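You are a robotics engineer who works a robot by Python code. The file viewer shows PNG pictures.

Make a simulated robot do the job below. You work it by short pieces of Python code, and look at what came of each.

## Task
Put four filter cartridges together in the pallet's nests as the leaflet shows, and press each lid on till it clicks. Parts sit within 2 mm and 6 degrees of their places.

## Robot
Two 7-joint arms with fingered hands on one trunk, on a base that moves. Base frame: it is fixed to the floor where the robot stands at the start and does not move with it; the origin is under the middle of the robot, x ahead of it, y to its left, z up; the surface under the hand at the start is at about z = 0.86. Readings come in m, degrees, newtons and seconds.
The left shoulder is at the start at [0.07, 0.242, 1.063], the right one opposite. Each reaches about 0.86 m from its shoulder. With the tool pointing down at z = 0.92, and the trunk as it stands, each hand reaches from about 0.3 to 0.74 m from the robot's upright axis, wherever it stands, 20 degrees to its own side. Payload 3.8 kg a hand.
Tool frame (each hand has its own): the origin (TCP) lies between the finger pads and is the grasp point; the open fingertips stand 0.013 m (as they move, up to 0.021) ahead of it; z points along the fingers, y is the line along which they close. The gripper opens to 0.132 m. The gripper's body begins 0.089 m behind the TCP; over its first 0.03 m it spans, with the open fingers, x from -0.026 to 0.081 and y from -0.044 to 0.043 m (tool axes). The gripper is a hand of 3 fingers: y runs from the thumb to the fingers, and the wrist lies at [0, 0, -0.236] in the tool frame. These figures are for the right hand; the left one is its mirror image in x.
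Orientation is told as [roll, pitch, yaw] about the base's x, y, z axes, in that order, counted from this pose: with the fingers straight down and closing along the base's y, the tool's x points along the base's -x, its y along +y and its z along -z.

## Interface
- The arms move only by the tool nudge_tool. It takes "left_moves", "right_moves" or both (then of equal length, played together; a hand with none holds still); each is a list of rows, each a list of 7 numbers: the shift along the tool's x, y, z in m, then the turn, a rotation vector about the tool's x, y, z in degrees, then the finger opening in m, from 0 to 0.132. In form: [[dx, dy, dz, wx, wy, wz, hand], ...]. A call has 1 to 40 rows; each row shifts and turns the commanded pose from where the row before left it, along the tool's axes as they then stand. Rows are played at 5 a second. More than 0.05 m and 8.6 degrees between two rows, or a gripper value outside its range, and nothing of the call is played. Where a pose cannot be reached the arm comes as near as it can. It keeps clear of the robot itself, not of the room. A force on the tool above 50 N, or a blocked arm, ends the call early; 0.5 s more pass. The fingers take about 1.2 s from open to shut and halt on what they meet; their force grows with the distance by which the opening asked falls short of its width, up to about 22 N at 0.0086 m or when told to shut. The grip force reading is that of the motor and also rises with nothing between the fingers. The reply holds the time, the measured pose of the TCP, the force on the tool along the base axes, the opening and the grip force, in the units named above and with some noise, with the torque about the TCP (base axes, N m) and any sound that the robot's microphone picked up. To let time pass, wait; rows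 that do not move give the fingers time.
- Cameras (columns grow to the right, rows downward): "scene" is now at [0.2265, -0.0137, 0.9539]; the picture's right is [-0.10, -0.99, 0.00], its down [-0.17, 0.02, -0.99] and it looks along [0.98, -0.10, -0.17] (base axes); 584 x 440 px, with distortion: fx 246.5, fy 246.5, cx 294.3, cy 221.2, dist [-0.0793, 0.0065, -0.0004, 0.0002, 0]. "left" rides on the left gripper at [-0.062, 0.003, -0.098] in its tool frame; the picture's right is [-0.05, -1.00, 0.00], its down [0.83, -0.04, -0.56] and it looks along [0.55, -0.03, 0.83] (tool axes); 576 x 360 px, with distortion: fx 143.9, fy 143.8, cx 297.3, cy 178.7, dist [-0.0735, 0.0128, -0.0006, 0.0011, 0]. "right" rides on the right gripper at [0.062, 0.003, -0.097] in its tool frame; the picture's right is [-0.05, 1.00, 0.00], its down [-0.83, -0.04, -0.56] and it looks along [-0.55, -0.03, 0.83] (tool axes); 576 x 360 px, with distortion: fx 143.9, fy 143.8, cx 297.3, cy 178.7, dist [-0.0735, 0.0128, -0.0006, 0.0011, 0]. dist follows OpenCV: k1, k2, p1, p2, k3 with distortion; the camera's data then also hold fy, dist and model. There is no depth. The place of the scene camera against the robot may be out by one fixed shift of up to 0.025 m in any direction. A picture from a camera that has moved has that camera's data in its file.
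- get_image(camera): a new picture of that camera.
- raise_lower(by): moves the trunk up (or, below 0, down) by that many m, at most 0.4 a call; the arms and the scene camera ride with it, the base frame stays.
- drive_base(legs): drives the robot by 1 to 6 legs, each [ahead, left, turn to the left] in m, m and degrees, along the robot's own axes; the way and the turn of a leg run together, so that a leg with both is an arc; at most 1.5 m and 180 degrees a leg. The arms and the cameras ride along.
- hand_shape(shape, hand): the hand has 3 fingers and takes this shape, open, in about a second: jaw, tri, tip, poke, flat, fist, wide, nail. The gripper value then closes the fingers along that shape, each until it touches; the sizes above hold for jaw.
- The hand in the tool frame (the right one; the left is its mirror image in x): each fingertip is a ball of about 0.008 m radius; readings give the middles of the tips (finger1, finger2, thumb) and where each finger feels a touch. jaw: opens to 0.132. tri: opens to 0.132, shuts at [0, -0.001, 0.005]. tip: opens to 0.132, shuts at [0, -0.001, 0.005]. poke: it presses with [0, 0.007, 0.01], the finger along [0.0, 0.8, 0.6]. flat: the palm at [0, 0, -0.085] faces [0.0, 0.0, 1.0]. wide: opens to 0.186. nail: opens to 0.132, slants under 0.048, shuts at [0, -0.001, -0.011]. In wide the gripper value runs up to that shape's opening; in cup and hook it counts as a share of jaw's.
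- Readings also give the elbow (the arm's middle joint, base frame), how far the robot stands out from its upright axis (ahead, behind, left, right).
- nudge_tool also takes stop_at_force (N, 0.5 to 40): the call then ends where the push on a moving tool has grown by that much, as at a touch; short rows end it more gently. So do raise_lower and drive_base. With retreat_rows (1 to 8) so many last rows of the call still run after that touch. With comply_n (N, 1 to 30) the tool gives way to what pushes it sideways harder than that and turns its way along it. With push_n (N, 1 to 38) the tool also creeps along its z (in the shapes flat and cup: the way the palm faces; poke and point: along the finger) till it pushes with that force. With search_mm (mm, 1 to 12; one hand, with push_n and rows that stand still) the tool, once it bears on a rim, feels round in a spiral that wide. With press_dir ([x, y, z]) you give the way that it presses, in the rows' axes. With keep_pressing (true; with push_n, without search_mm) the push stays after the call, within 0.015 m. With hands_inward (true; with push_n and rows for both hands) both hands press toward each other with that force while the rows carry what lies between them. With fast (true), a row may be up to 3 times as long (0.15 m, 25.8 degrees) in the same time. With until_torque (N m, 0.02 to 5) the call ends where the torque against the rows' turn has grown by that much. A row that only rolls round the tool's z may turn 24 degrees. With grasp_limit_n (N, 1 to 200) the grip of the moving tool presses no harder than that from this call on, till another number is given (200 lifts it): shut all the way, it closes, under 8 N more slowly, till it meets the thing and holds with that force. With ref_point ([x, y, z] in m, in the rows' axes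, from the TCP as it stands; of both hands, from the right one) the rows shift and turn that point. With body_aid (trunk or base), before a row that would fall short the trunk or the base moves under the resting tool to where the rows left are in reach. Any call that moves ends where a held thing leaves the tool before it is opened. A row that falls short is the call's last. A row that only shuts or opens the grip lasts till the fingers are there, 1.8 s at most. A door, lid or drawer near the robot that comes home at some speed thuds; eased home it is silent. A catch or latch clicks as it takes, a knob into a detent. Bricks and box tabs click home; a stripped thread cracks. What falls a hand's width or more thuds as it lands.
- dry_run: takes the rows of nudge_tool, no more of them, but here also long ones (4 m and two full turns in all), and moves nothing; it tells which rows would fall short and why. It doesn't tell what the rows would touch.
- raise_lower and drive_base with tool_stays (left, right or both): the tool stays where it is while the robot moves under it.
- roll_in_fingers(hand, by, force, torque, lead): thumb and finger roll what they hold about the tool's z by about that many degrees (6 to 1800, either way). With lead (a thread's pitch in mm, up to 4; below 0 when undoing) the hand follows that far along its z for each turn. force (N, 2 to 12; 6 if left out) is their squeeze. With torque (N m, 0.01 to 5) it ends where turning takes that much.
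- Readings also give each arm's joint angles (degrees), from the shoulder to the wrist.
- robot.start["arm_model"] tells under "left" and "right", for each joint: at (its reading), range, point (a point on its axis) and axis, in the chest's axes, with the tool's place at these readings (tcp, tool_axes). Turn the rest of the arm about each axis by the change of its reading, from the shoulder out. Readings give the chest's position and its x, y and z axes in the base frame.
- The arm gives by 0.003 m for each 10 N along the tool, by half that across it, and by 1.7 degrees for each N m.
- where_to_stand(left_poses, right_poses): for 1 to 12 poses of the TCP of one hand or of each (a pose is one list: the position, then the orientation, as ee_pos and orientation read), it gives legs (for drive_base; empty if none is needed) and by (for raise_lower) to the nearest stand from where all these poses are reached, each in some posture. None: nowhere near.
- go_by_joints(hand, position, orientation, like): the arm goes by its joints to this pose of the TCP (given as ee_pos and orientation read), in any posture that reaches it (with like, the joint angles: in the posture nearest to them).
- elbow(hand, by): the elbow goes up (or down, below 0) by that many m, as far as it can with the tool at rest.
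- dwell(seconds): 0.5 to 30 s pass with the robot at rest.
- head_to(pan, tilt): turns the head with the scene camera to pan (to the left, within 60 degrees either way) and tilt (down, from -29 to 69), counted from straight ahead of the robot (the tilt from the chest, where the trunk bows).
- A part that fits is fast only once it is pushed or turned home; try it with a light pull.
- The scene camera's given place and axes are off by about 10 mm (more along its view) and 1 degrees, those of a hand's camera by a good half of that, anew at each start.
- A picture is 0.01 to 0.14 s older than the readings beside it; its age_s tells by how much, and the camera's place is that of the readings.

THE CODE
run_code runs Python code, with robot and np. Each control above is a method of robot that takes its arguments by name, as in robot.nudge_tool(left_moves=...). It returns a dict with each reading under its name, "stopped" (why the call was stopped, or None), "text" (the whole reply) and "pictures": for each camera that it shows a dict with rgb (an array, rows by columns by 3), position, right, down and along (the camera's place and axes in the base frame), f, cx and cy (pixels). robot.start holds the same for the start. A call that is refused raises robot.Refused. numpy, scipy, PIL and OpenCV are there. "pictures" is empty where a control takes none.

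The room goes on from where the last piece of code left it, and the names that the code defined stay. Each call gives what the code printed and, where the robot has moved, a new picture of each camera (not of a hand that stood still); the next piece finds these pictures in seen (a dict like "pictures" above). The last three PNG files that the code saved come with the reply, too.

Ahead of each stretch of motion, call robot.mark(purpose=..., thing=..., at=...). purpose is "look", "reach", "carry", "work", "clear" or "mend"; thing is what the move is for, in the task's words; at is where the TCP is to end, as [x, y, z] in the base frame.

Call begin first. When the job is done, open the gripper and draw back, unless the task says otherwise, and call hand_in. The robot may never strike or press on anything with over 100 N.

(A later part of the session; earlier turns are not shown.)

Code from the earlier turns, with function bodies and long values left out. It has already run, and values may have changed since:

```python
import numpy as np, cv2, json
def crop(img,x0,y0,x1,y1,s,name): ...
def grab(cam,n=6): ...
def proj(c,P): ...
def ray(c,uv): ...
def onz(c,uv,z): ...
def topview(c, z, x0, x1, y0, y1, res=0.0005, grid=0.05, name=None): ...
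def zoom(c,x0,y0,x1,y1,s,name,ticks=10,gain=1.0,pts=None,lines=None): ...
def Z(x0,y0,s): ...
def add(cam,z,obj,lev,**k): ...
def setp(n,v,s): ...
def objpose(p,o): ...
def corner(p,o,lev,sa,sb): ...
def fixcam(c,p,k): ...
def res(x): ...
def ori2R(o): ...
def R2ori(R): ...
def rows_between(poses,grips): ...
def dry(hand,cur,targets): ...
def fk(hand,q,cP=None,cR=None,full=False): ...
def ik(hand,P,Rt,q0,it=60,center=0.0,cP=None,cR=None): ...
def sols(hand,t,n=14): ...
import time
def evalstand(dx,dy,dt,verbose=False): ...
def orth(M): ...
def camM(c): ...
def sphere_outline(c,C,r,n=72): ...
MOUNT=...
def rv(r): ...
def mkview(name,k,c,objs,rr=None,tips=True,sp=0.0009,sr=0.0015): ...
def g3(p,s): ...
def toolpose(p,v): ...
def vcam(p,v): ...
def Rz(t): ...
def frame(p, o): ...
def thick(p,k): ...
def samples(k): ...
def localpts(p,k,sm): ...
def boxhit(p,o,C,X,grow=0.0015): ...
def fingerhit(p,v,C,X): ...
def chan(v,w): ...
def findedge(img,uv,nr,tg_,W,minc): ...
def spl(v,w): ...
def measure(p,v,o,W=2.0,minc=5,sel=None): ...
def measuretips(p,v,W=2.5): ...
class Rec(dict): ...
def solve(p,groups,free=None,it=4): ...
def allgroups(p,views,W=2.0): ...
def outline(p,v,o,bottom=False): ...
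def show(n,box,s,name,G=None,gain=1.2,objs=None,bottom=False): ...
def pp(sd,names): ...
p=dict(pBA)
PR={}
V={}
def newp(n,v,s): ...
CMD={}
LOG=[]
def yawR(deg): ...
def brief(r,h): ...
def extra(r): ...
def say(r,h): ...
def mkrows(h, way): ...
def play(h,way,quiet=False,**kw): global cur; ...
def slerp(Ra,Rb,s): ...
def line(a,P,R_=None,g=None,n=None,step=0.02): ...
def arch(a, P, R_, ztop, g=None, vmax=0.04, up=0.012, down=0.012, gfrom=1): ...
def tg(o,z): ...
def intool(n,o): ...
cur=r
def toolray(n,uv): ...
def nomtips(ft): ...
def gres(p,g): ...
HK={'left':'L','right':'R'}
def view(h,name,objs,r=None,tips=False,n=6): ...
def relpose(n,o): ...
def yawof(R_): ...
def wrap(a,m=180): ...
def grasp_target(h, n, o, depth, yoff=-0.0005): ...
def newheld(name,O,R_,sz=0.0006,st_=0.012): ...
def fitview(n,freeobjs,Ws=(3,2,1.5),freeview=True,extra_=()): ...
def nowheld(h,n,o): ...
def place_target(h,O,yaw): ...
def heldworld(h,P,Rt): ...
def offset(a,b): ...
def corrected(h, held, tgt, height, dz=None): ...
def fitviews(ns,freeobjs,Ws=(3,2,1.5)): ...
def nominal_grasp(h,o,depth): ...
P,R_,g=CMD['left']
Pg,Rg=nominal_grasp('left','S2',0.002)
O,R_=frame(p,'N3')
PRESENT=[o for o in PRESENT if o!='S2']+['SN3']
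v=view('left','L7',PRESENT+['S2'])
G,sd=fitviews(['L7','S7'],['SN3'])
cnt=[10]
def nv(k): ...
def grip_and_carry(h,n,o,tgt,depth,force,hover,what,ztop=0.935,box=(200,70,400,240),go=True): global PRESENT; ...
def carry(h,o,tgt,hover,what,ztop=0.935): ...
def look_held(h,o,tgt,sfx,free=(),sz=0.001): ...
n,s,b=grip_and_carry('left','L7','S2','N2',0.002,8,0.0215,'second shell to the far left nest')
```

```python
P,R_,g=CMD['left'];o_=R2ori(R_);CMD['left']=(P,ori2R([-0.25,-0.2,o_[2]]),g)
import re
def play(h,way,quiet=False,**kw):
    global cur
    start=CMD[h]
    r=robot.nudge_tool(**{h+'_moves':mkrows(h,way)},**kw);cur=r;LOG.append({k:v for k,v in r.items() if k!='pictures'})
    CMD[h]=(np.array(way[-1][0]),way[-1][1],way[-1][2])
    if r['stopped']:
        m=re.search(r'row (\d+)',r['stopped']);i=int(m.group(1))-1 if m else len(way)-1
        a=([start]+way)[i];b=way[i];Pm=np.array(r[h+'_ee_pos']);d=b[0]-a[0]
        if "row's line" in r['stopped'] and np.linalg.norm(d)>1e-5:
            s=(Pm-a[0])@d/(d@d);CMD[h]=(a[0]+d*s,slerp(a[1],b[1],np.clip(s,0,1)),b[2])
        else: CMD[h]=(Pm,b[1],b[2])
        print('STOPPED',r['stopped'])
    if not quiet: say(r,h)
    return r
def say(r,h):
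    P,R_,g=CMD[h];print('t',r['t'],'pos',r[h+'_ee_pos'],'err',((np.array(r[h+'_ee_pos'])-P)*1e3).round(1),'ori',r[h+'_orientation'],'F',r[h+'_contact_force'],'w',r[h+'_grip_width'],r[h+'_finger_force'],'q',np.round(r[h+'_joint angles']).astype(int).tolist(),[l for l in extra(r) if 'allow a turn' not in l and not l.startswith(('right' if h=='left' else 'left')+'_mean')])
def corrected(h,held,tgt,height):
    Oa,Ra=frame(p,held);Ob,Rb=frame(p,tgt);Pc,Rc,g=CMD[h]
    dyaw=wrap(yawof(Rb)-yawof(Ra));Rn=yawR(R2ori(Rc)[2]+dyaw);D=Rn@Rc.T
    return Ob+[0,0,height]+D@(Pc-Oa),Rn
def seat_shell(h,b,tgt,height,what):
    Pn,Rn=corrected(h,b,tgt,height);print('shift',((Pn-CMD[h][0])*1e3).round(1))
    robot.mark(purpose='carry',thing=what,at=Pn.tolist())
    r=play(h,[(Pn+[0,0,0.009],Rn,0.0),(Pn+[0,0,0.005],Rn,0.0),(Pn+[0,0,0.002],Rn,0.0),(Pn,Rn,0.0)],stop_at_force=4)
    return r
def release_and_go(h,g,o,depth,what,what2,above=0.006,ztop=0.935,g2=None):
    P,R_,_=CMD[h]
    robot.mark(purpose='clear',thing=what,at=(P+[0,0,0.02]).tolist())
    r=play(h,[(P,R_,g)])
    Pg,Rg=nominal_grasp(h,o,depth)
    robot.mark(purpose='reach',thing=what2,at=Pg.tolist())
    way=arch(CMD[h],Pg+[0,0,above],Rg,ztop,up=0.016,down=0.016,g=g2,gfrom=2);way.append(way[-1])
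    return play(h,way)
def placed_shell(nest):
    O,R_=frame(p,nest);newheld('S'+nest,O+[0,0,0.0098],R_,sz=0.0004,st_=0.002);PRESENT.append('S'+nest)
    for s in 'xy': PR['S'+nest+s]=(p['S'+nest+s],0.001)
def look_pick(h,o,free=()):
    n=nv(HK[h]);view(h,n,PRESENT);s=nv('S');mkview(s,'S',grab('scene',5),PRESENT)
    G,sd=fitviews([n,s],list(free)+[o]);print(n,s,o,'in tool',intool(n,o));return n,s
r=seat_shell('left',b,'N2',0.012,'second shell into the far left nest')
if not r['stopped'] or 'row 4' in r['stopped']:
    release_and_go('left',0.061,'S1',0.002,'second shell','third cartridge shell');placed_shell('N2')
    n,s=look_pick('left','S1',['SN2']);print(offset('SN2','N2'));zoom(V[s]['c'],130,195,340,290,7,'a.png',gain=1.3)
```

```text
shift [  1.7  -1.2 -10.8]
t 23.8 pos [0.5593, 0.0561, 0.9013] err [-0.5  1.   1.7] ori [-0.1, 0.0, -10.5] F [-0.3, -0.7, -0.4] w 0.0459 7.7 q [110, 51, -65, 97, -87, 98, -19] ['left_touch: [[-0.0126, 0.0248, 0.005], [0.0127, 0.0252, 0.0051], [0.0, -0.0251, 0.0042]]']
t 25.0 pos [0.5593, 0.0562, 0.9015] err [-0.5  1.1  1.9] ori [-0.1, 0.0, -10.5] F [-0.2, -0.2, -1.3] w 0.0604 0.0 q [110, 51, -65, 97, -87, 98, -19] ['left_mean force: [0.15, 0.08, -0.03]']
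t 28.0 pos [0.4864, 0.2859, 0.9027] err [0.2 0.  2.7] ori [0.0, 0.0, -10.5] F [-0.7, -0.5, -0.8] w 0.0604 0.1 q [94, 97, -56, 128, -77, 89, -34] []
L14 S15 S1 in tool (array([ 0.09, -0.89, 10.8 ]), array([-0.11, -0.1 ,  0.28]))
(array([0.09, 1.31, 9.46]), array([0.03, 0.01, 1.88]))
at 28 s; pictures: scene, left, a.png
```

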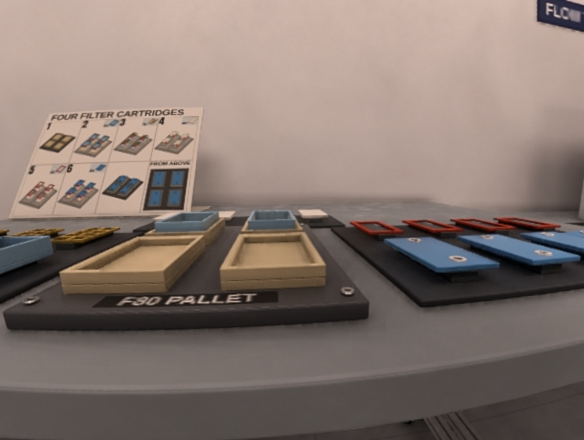

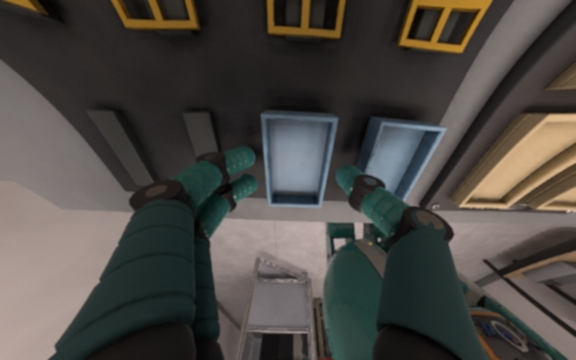

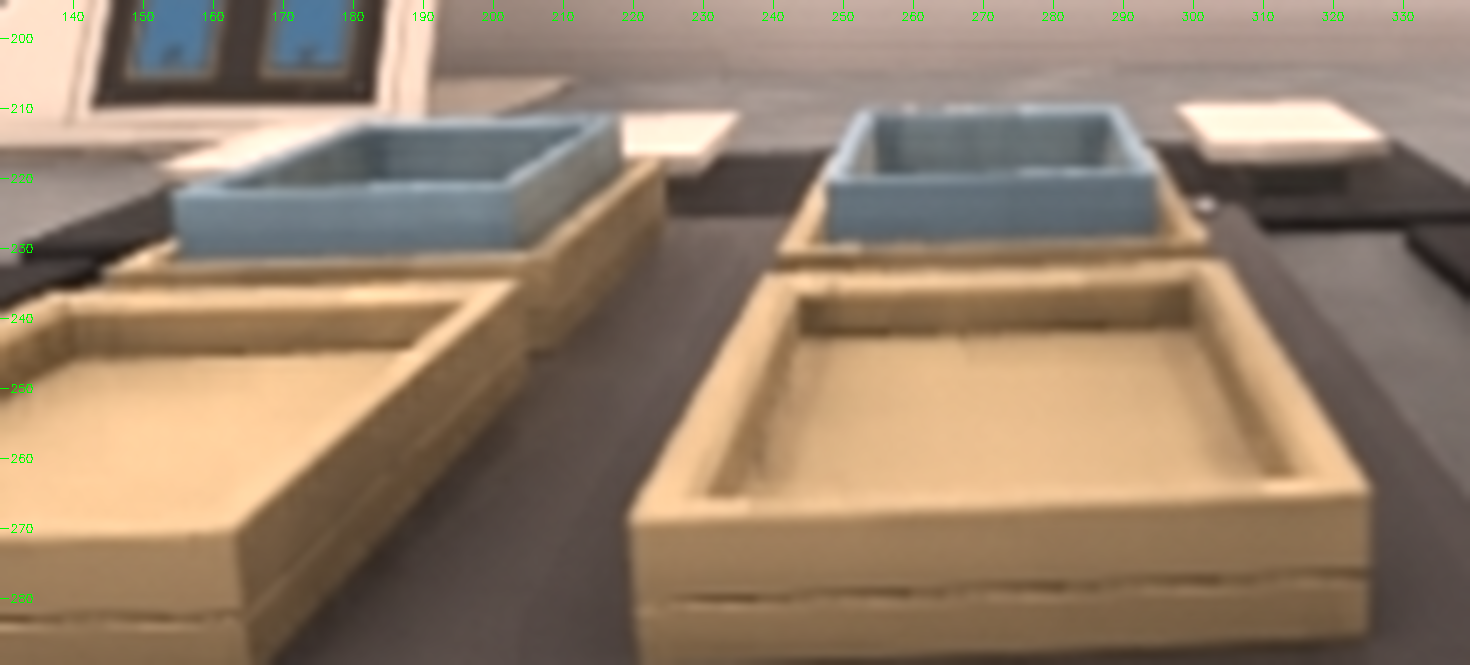

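```python
def resync(h,n):
    # all moves are steps from the commanded pose: book it where the pictures put the tool
    P,Rt=toolpose(p,V[n]);CMD[h]=(P.copy(),CMD[h][1],CMD[h][2]);V[n]['cmd']=CMD[h]
resync('left',n)
n,s,b=grip_and_carry('left',n,'S1','N1',0.002,8,0.0215,'third shell to the near right nest')
```

```text
t 29.9 pos [0.4853, 0.2864, 0.8934] err [-0.8  0.6 -0.6] ori [-0.3, 0.2, -11.0] F [0.2, -0.5, -0.7] w 0.0457 7.7 q [93, 97, -56, 128, -78, 88, -34] ['left_mean force: [-0.17, -0.15, 0.1]', 'left_touch: [[-0.0122, 0.0251, 0.0047], [0.0115, 0.0253, 0.0052], [0.0011, -0.0252, 0.0038]]']
in hand (array([-0.75, -0.67,  2.03]), array([-0.32,  0.21, -0.09]))
t 32.9 pos [0.4342, -0.0166, 0.9088] err [ 0.6  1.  -0.6] ori [-0.2, 0.2, -11.0] F [-0.3, 0.9, 0.0] w 0.0455 8.1 q [117, 40, -67, 110, -83, 96, 6] ['left_touch: [[-0.0117, 0.024, 0.0047], [0.0113, 0.0249, 0.0049], [0.0, -0.0252, 0.0046]]']
L17 S18 in hand (array([-0.83, -0.58,  2.08]), array([ 0.09,  0.47, -0.15])) to target (array([ 0.16,  1.98, 19.71]), array([-0.21,  0.65, -0.09]))
at 33 s; pictures: scene, left, a.png, b.png, c.png
```

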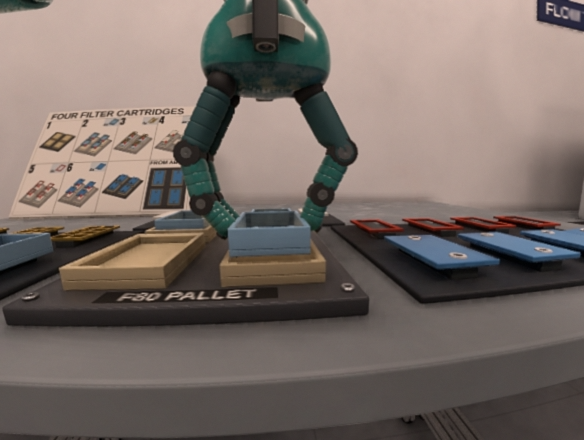

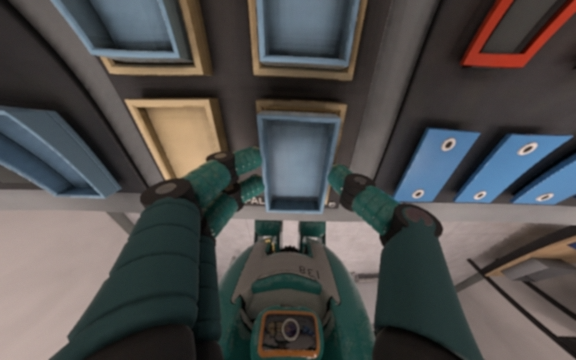

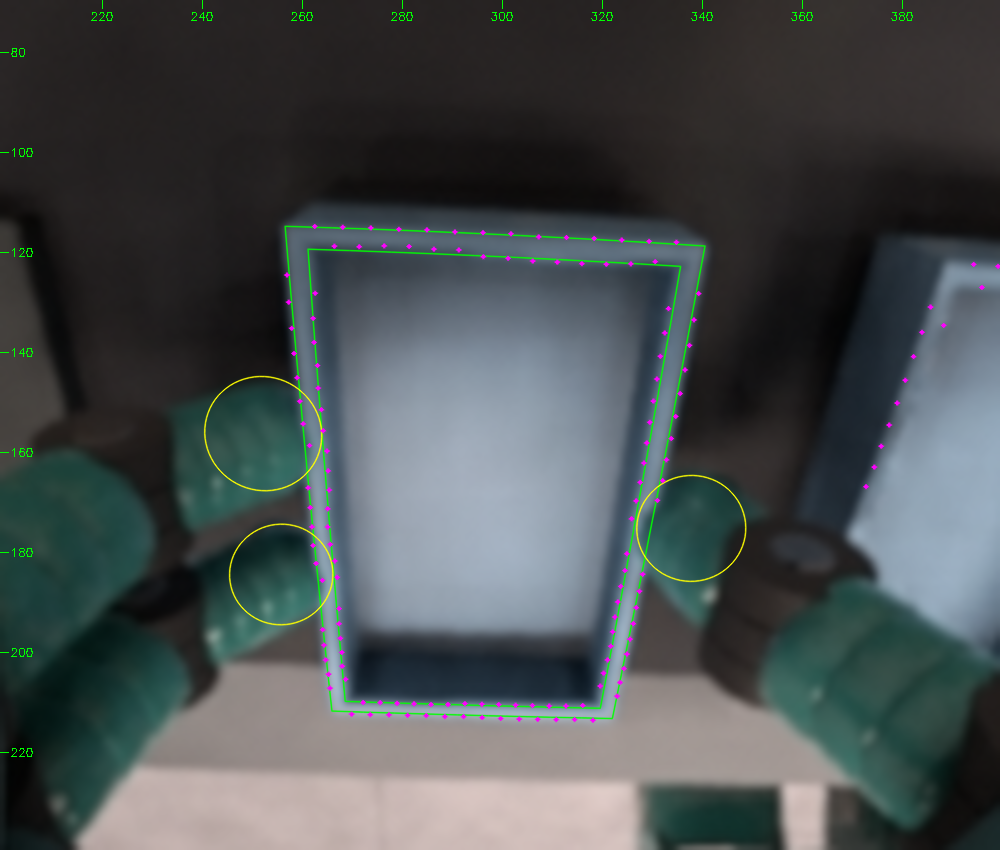

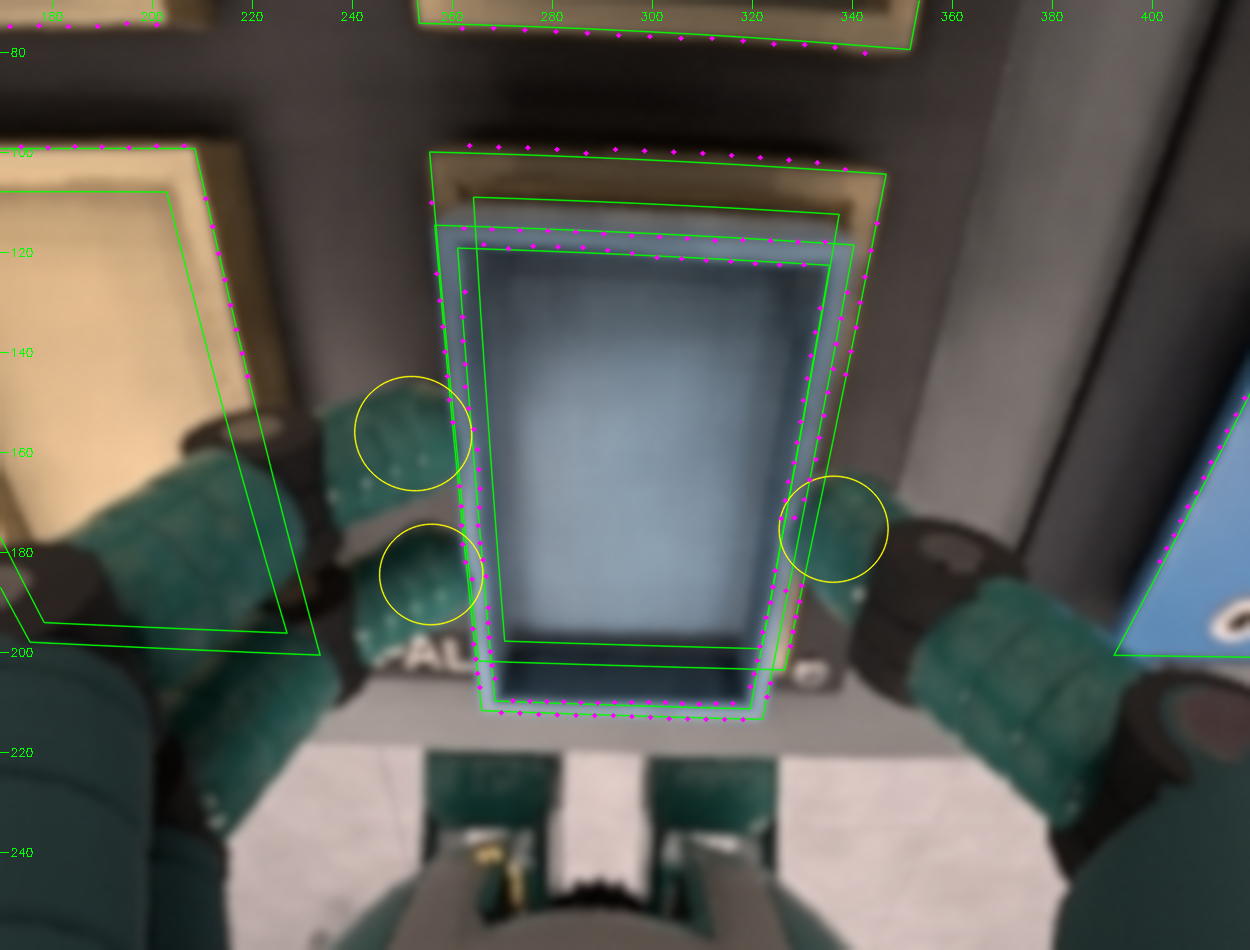

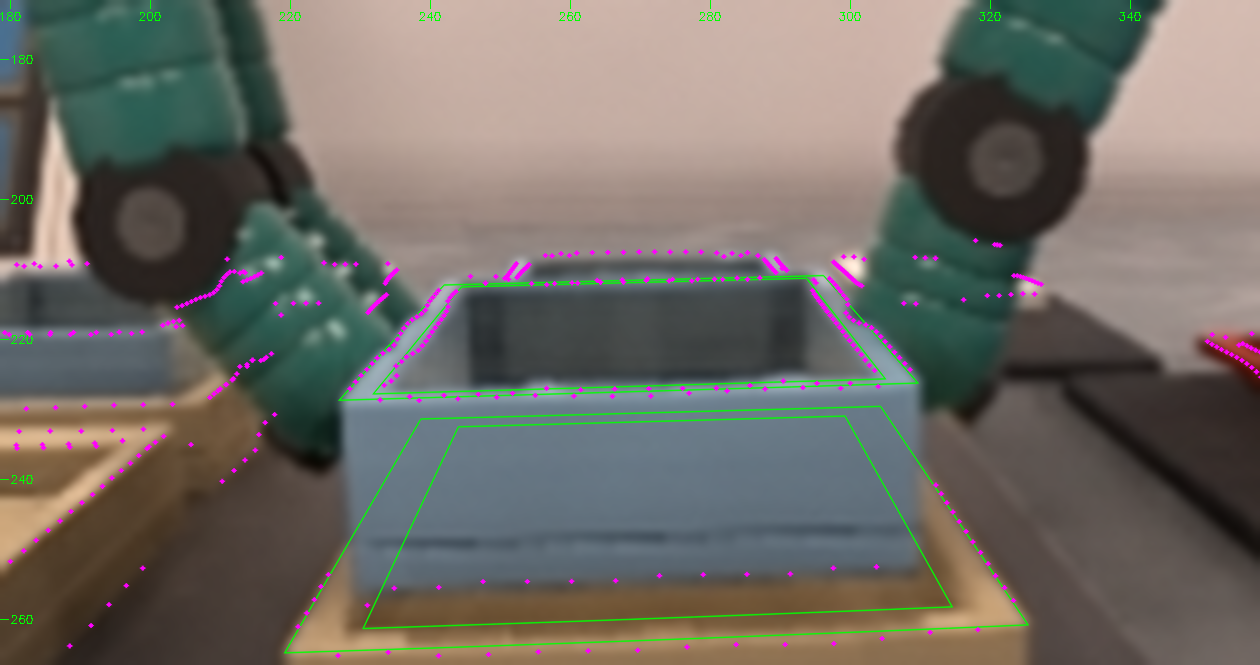

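```python
def seat_shell(h,b,tgt,height,what):
    Pn,Rn=corrected(h,b,tgt,height);print('shift',((Pn-CMD[h][0])*1e3).round(1))
    robot.mark(purpose='carry',thing=what,at=Pn.tolist());d=min(0.008,CMD[h][0][2]-Pn[2])
    return play(h,[(Pn+[0,0,d],Rn,0.0),(Pn+[0,0,0.0055],Rn,0.0),(Pn+[0,0,0.002],Rn,0.0),(Pn,Rn,0.0)],stop_at_force=4)
resync('left',n)
r=seat_shell('left',b,'N1',0.0128,'third shell into the near right nest')
if not r['stopped'] or 'row 4' in r['stopped']:
    release_and_go('left',0.061,'S0',0.002,'third shell','fourth cartridge shell');placed_shell('N1')
    n,s=look_pick('left','S0',['SN1']);print(offset('SN1','N1'));zoom(V[s]['c'],130,195,340,290,7,'a.png',gain=1.3)
```

```text
shift [-0.5 -1.9 -6.9]
t 34.2 pos [0.4323, -0.0192, 0.9017] err [-1.3 -1.5  0.9] ori [-0.1, 0.1, -10.6] F [0.2, 0.7, 0.6] w 0.0455 8.2 q [116, 40, -67, 110, -83, 96, 6] ['left_touch: [[-0.0122, 0.0251, 0.0047], [0.0116, 0.0249, 0.0049], [-0.0004, -0.0249, 0.0043]]']
t 35.4 pos [0.4324, -0.0192, 0.9017] err [-1.2 -1.5  0.9] ori [-0.1, 0.1, -10.5] F [-0.9, 0.6, -0.2] w 0.0607 0.0 q [116, 40, -67, 110, -83, 96, 6] ['left_mean force: [0.25, 0.14, -0.14]']
t 38.0 pos [0.4699, 0.2048, 0.8984] err [-1.2 -2.3 -1.6] ori [-0.2, 0.1, -10.5] F [-0.7, -0.4, -0.4] w 0.0607 0.0 q [99, 81, -57, 130, -80, 94, -17] []
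L19 S20 S0 in tool (array([-0.53,  1.25,  7.02]), array([-0.16, -0.2 ,  0.23]))
(array([-1.05, -1.58,  9.21]), array([ 0.01, -0.03,  0.14]))
at 38 s; pictures: scene, left, a.png
```

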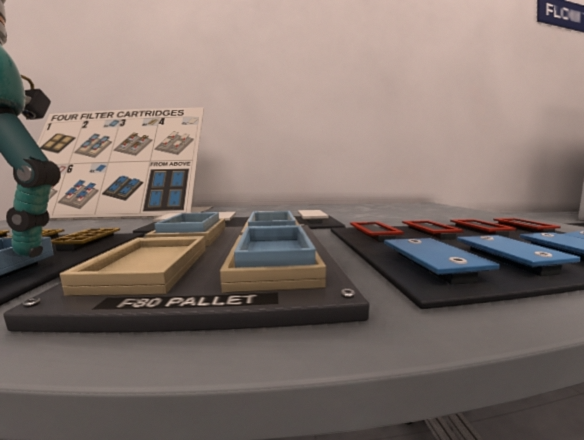

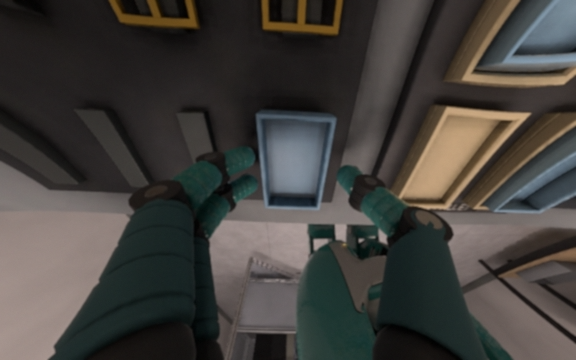

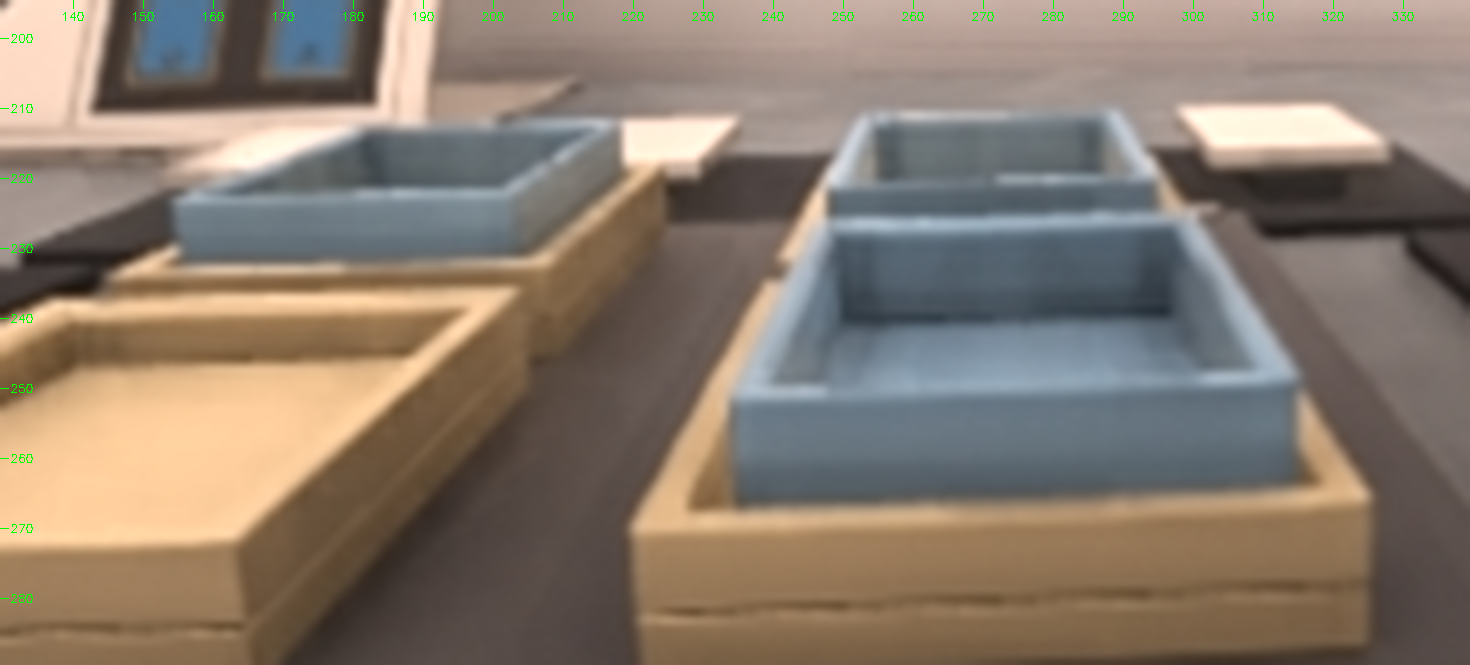

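```python
t0=time.time()
for o in('SN1','SN2','SN3'):
    O,R_=frame(p,o[1:]);PR[o+'x']=(O[0],0.002);PR[o+'y']=(O[1],0.002)
for W in(3,2,1.5):
    G=allgroups(p,list(V),W);sd=solve(p,G,it=2)
print(time.time()-t0)
pp(sd,[n for n in sorted(sd) if n[0] in 'NPp' or n[:2] in('cL','SN') or 'ztop' in n or len(n)==2])
for o in('SN1','SN2','SN3'): print(o,offset(o,o[1:]))
for k,v in V.items():
    if v['k']=='L':
        P,Rt=toolpose(p,v);Rc=v['M']@MOUNT['L'][1].T;Pc=v['c']['position']-Rc@MOUNT['L'][0]
        print(k,(P*1e3).round(1),R2ori(Rt).round(2),'camera reading - fit',((Pc-P)*1e3).round(1))
show('L17',(20,0,400,110),4,'a.png',G);show('L19',(380,0,576,230),5,'b.png',G);show('L12',(340,80,480,220),7,'c.png',G)
```

```text
29.146397829055786
Fa 73.03(0.88); Fb 42.89(0.37); Fh 3.99(0.10); Fztop 879.64(0.22); Ga 71.88(0.13); Gb 41.87(0.10); Gh 2.25(0.09); Gztop 877.39(0.20); Ka 72.56(0.14); Kb 42.42(0.11); Kh 2.54(0.09); Kw 5.94(0.09); Kztop 876.93(0.21); La 79.32(0.18); Lb 49.64(0.15); Lh 3.16(0.10); Lztop 879.96(0.20); Na 92.96(0.12); Nb 63.08(0.08); Nh 13.22(0.03); Nw 5.59(0.05); Nztop 886.02(0.20); Pt -10.82(0.05); Px 496.52(0.37); Py 18.27(0.28); SN1t -10.70(0.18); SN1u -0.01(0.10); SN1w -0.01(0.09); SN1x 433.18(0.45); SN1y -20.13(0.31); SN1z 895.27(0.20); SN2t -9.81(0.17); SN2u 0.22(0.09); SN2w -0.20(0.09); SN2x 559.67(0.37); SN2y 55.82(0.29); SN2z 895.45(0.20); SN3t -10.53(0.14); SN3u 0.13(0.11); SN3w 0.04(0.08); SN3x 538.58(0.40); SN3y -38.48(0.31); SN3z 895.68(0.20); Sa 79.88(0.10); Sb 49.84(0.06); Sh 17.19(0.05); Sw 2.53(0.04); Sztop 891.41(0.20); cLf -2.20(0.61); cLp0 0.89(0.22); cLp1 -0.23(0.30); cLp2 12.00(0.32); cLr0 0.67(0.04); cLr1 0.13(0.04); cLr2 0.27(0.05); cLu -0.29(0.09); cLv -0.50(0.18); pa 108.30(0.12); pb 96.19(0.09)
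SN1 (array([-0.85, -1.52,  9.25]), array([-0.01, -0.01,  0.12]))
SN2 (array([0.83, 0.64, 9.43]), array([ 0.22, -0.19,  1.02]))
SN3 (array([-2.19,  0.25,  9.66]), array([0.13, 0.04, 0.29]))
L0 [ 412.2  420.3 1069.6] [ 0.01  0.04 -0.02] camera reading - fit [-0.1  0.3 -0.2]
L1 [ 519.4  406.5 1069.4] [  0.02   0.04 -10.2 ] camera reading - fit [1.1 0.9 0. ]
L2 [516.8 443.  959.1] [  0.17  -0.23 -10.53] camera reading - fit [ 0.1  0.2 -0.7]
L3 [517.1 442.9 917.3] [  0.19  -0.23 -10.51] camera reading - fit [0.  0.6 0.3]
L4 [516.3 443.3 892.1] [  0.18  -0.16 -10.51] camera reading - fit [-0.3  0.5 -0.2]
L5 [542.4 -37.  909.7] [  0.16  -0.05 -11.03] camera reading - fit [ 1.6  1.4 -1.8]
L6 [540.  -38.  900.5] [  0.19  -0.07 -10.52] camera reading - fit [1.  1.5 0.1]
L7 [499.9 363.2 898.7] [ -0.37  -0.2  -13.53] camera reading - fit [ 1.1 -0.2 -1.1]
L11 [500.6 362.  894.7] [ -0.34  -0.17 -13.5 ] camera reading - fit [ 0.3 -0.5  0.6]
L12 [556.7  57.2 911.8] [ -0.1   -0.14 -10.82] camera reading - fit [ 0.2  0.5 -1.1]
L14 [486.6 286.1 902. ] [ -0.12   0.06 -10.49] camera reading - fit [ 0.9  1.5 -0.1]
L16 [485.8 286.6 893.6] [ -0.17   0.07 -11.01] camera reading - fit [ 0.9  0.5 -0.9]
L17 [434.4 -16.3 907.8] [ -0.09   0.2  -11.1 ] camera reading - fit [ 1.7  0.6 -0.1]
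L19 [470.6 205.4 898.3] [ -0.14   0.15 -10.57] camera reading - fit [ 0.8 -0.1 -0.6]
at 38 s; pictures: a.png, b.png, c.png
```

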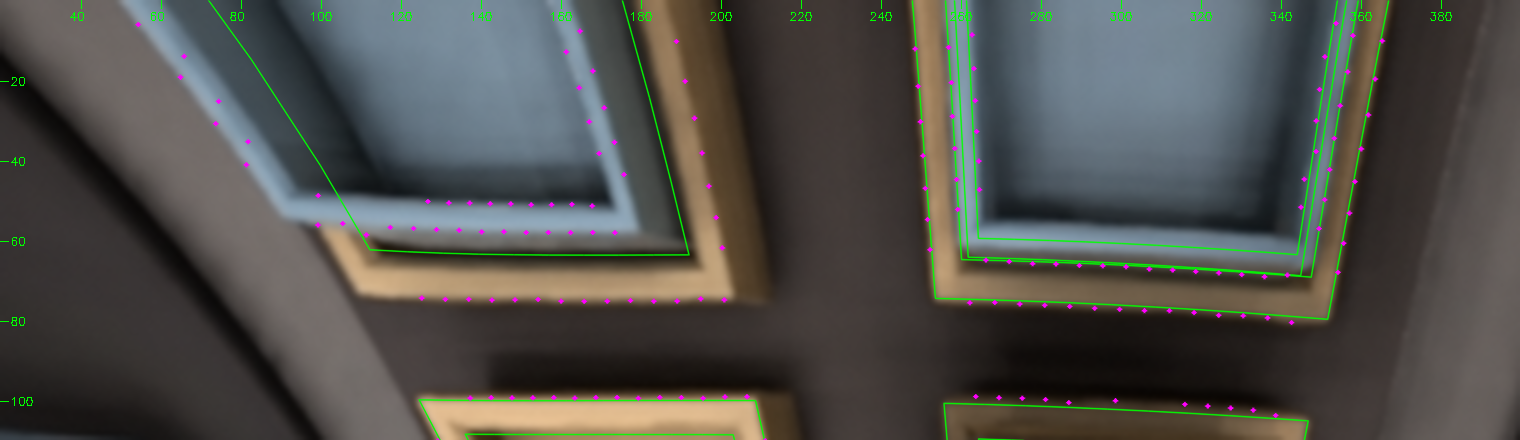

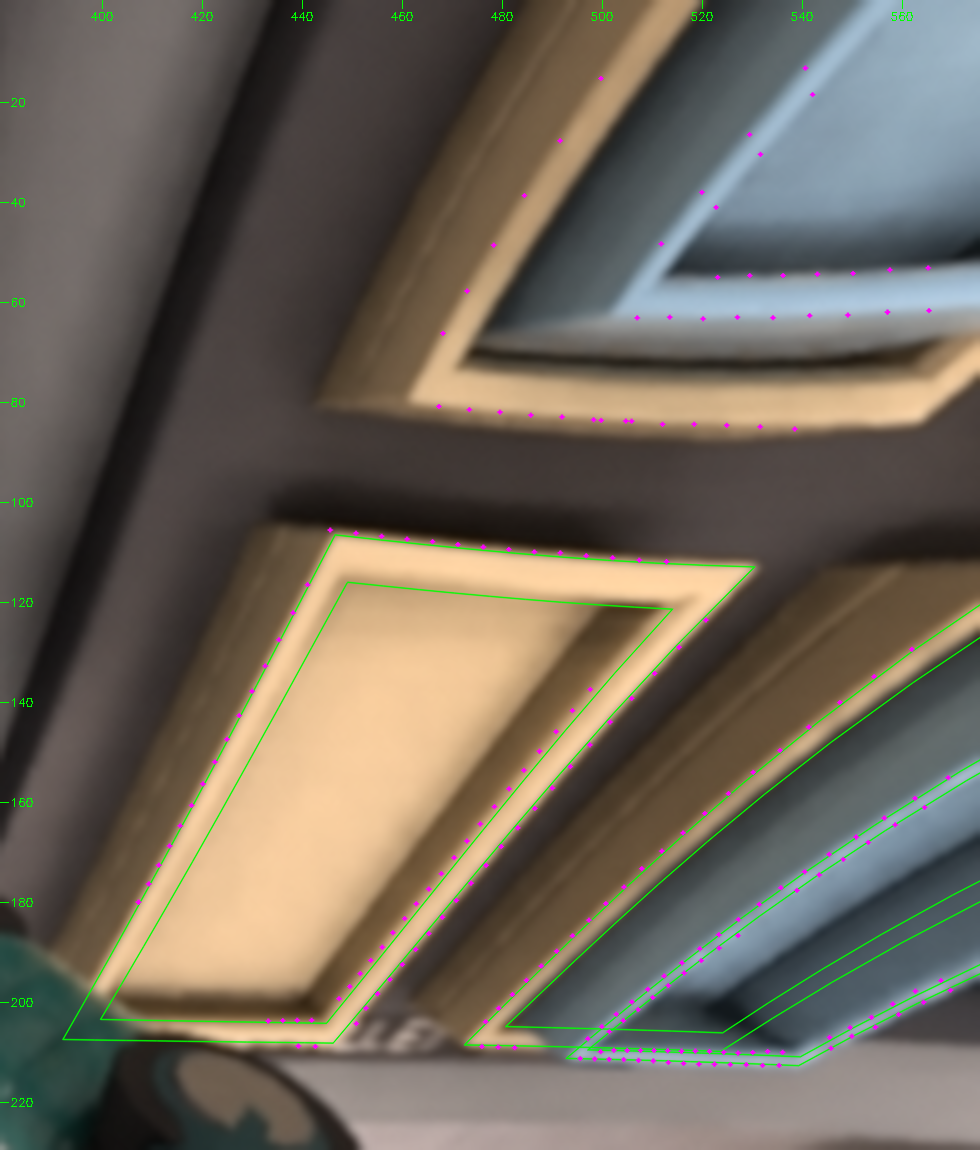

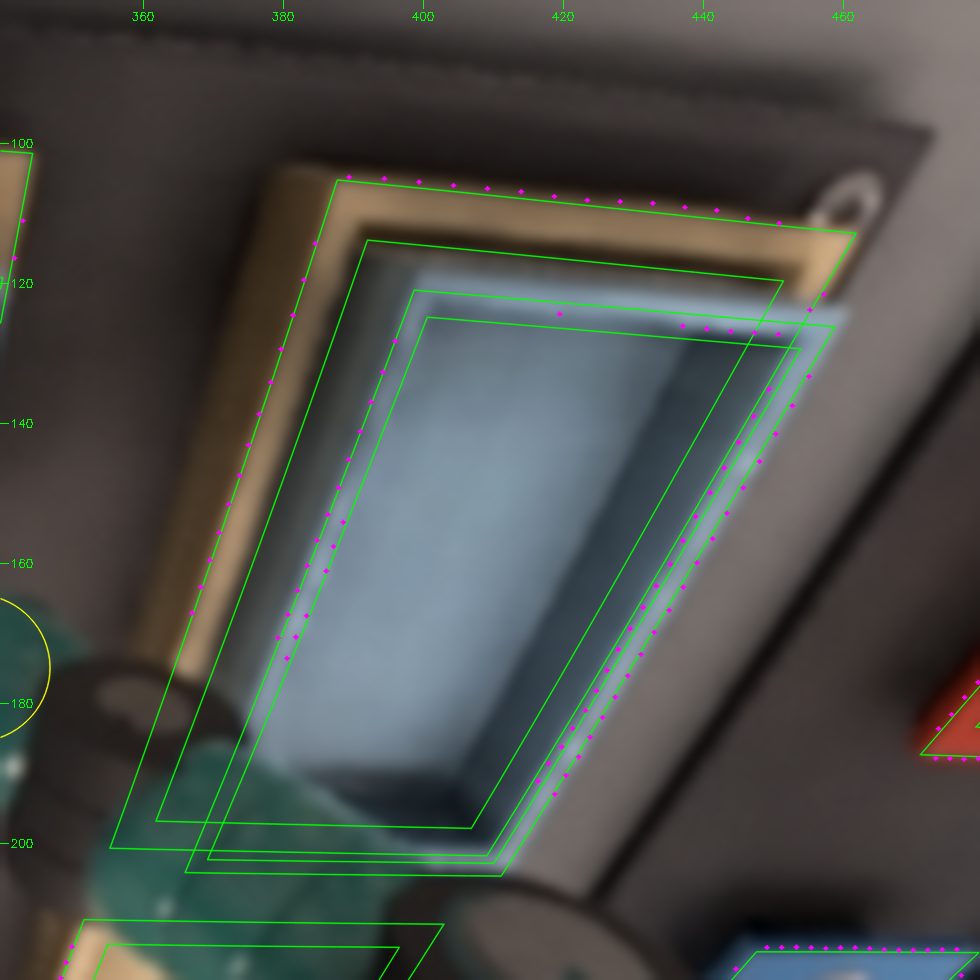

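```python
def fitobj(ns,o,starts=None,also=()):
    # try several starts, keep the one whose edges agree best
    base={s:p[o+s] for s in 'xyt'};best=None;t=p[o+'t']
    for da,db in (starts or [(0,0),(1.5,0),(-1.5,0),(0,1.5),(0,-1.5)]):
        p[o+'x']=base['x']+1e-3*(da*np.cos(t)-db*np.sin(t));p[o+'y']=base['y']+1e-3*(da*np.sin(t)+db*np.cos(t));p[o+'t']=base['t']
        for W in(2,1.5):
            G=[g for n in ns if (g:=measure(p,V[n],o,W))];solve(p,G,free=lambda s:s[:-1]==o,it=2)
        sc=sum((np.exp(-g['r']**2)/g['sig']).sum() for g in G)
        if best is None or sc>best[0]: best=(sc,{k:p[k] for k in p if k[:-1]==o})
    p.update(best[1])
fitobj(['L12','L17'],'SN3');print(offset('SN3','N3'))
n='L19';resync('left',n)
n,s,b=grip_and_carry('left',n,'S0','N0',0.002,8,0.0215,'fourth shell to the near left nest')
```

```text
(array([-0.49,  0.14,  9.41]), array([-0.01, -0.09,  0.06]))
t 39.8 pos [0.4722, 0.2081, 0.8953] err [0.8 1.  1.3] ori [-0.1, 0.2, -11.0] F [1.4, -0.5, 0.8] w 0.045 8.2 q [98, 81, -57, 129, -80, 93, -18] ['left_mean force: [-0.02, -0.03, 0.03]', 'left_touch: [[-0.012, 0.026, 0.0045], [0.0125, 0.0245, 0.0055], [-0.0002, -0.0253, 0.0041]]']
in hand (array([ 0.82, -0.76,  3.91]), array([ 0.01, -0.32, -0.26]))
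t 42.0 pos [0.4537, 0.0759, 0.9136] err [ 0.4 -0.4  2.2] ori [-0.1, 0.2, -11.0] F [0.8, -0.1, -0.3] w 0.0452 8.1 q [112, 57, -63, 121, -80, 97, -1] ['left_touch: [[-0.0121, 0.0255, 0.0063], [0.0123, 0.0247, 0.0043], [0.0002, -0.0248, 0.0036]]']
L22 S23 in hand (array([ 0.81, -0.81,  4.12]), array([ 0.07, -0.01, -0.11])) to target (array([ 0.41,  0.09, 22.98]), array([-0.16,  0.25, -0.16]))
at 42 s; pictures: scene, left, a.png, b.png, c.png
```

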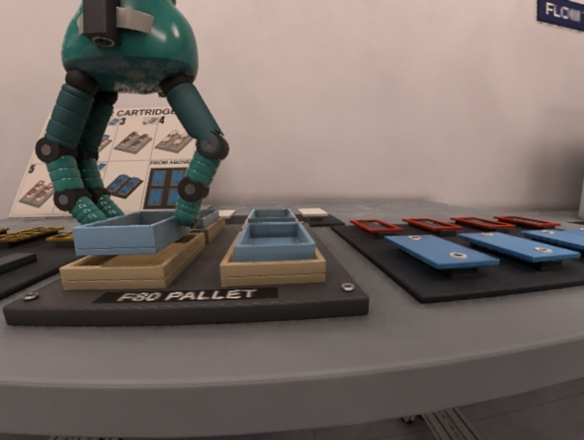

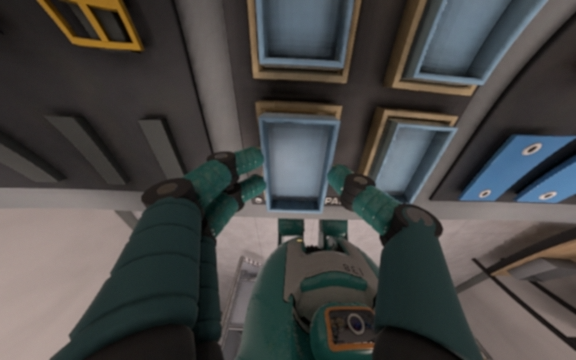

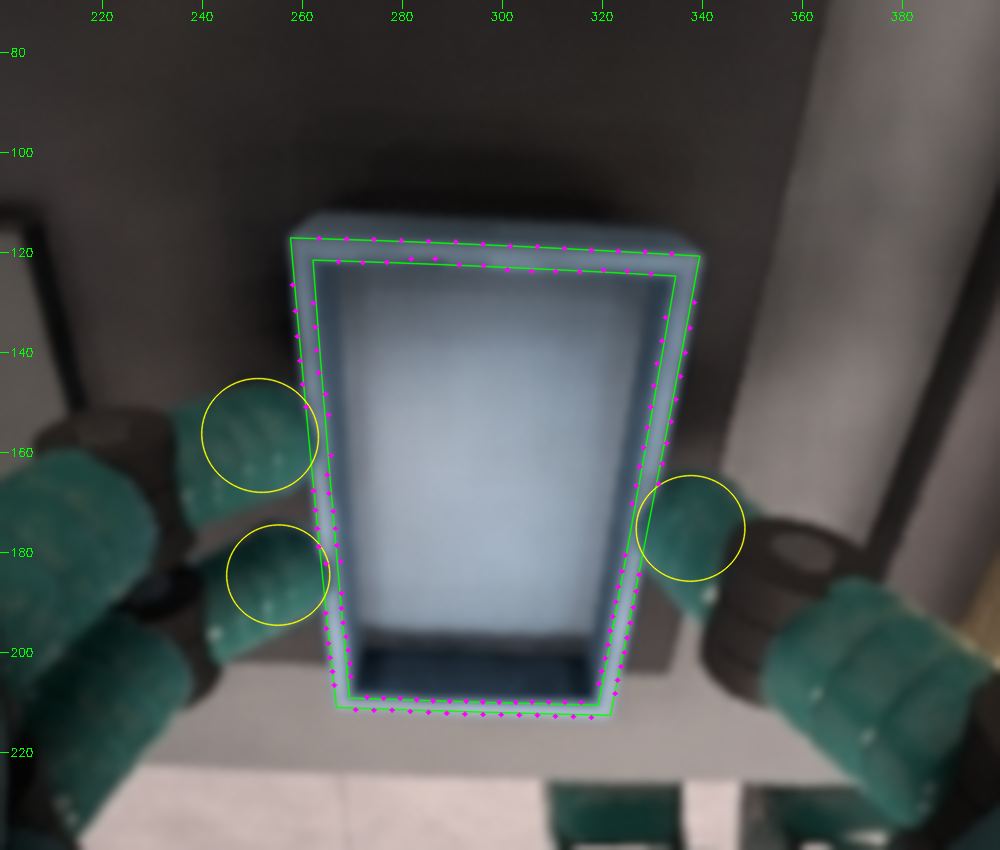

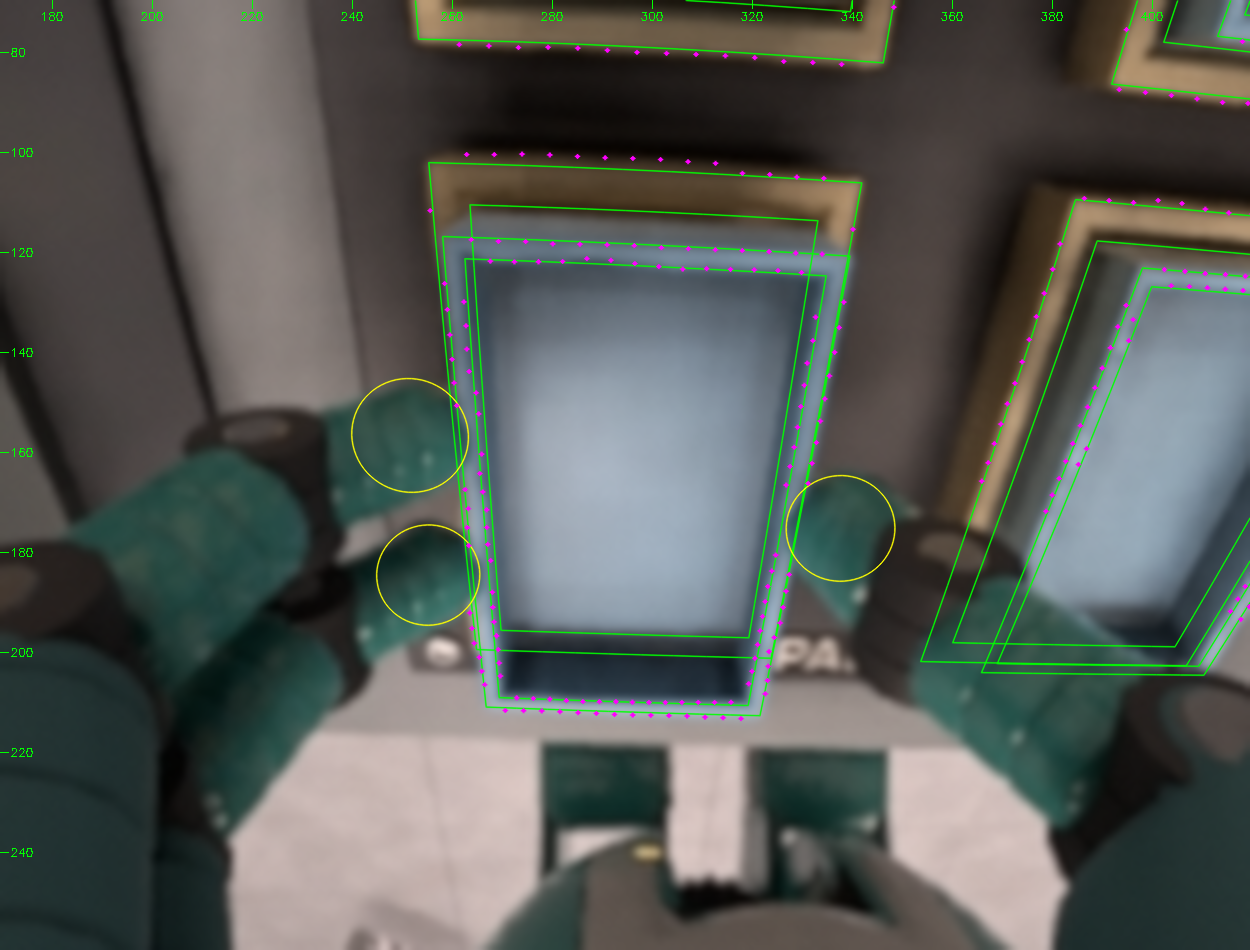

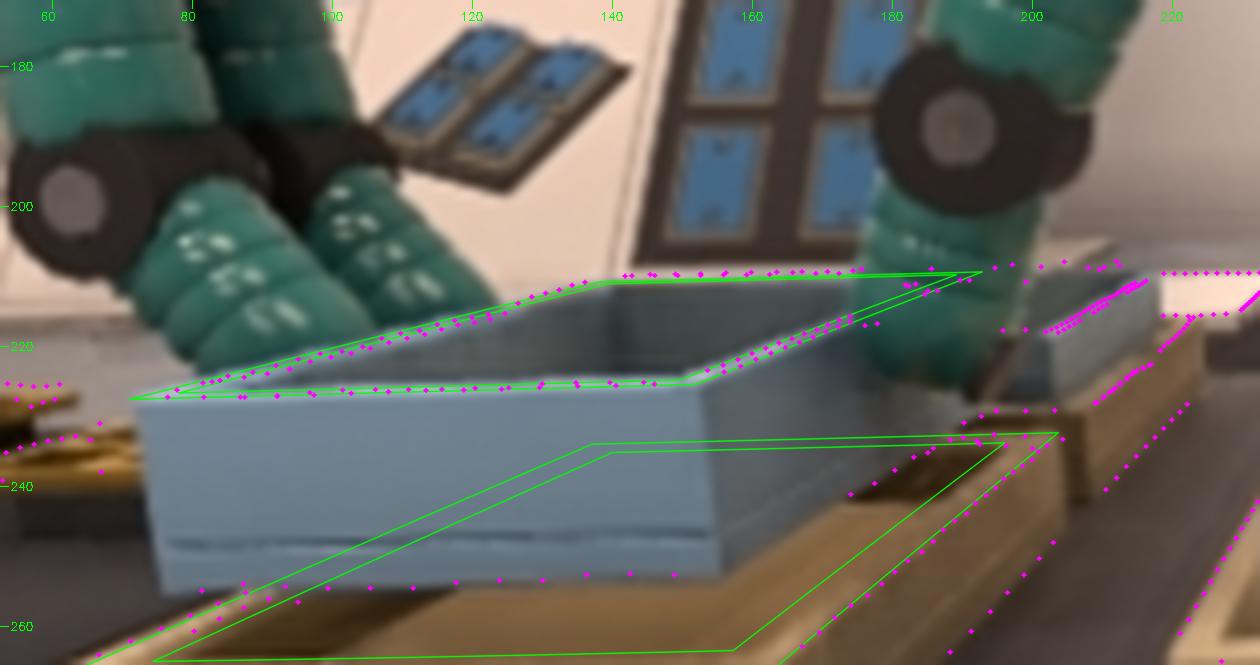

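```python
resync('left',n)
for o in('SN1','SN2','SN3'): fitobj([k for k in V if V[k]['k']=='L' and o in V[k]['objs']],o);print(o,offset(o,o[1:]))
r=seat_shell('left',b,'N0',0.0114,'fourth shell into the near left nest')
n,s,b=look_held('left','S0','N0','c')
```

```text
SN1 (array([-0.75, -1.21,  9.36]), array([ 0.  , -0.04, -0.01]))
SN2 (array([0.85, 0.06, 9.3 ]), array([ 0.09, -0.02,  0.33]))
SN3 (array([-0.49,  0.17,  9.43]), array([-0.22, -0.05,  0.1 ]))
shift [ -0.4  -0.  -11.6]
t 43.1 pos [0.4518, 0.0771, 0.9017] err [-1.5  0.8  0.2] ori [-0.1, 0.2, -11.0] F [0.1, -0.2, -0.1] w 0.0452 7.6 q [110, 57, -63, 121, -82, 96, -1] ['left_touch: [[-0.0116, 0.0251, 0.0059], [0.0117, 0.0256, 0.0055], [0.0002, -0.0245, 0.0049]]']
L24 S25 in hand (array([ 0.88, -0.77,  4.31]), array([ 0.25,  0.03, -0.41])) to target (array([-1.000e-02,  3.400e-01,  1.157e+01]), array([-0.32,  0.31,  0.1 ]))
at 43 s; pictures: scene, left, b.png, c.png
```

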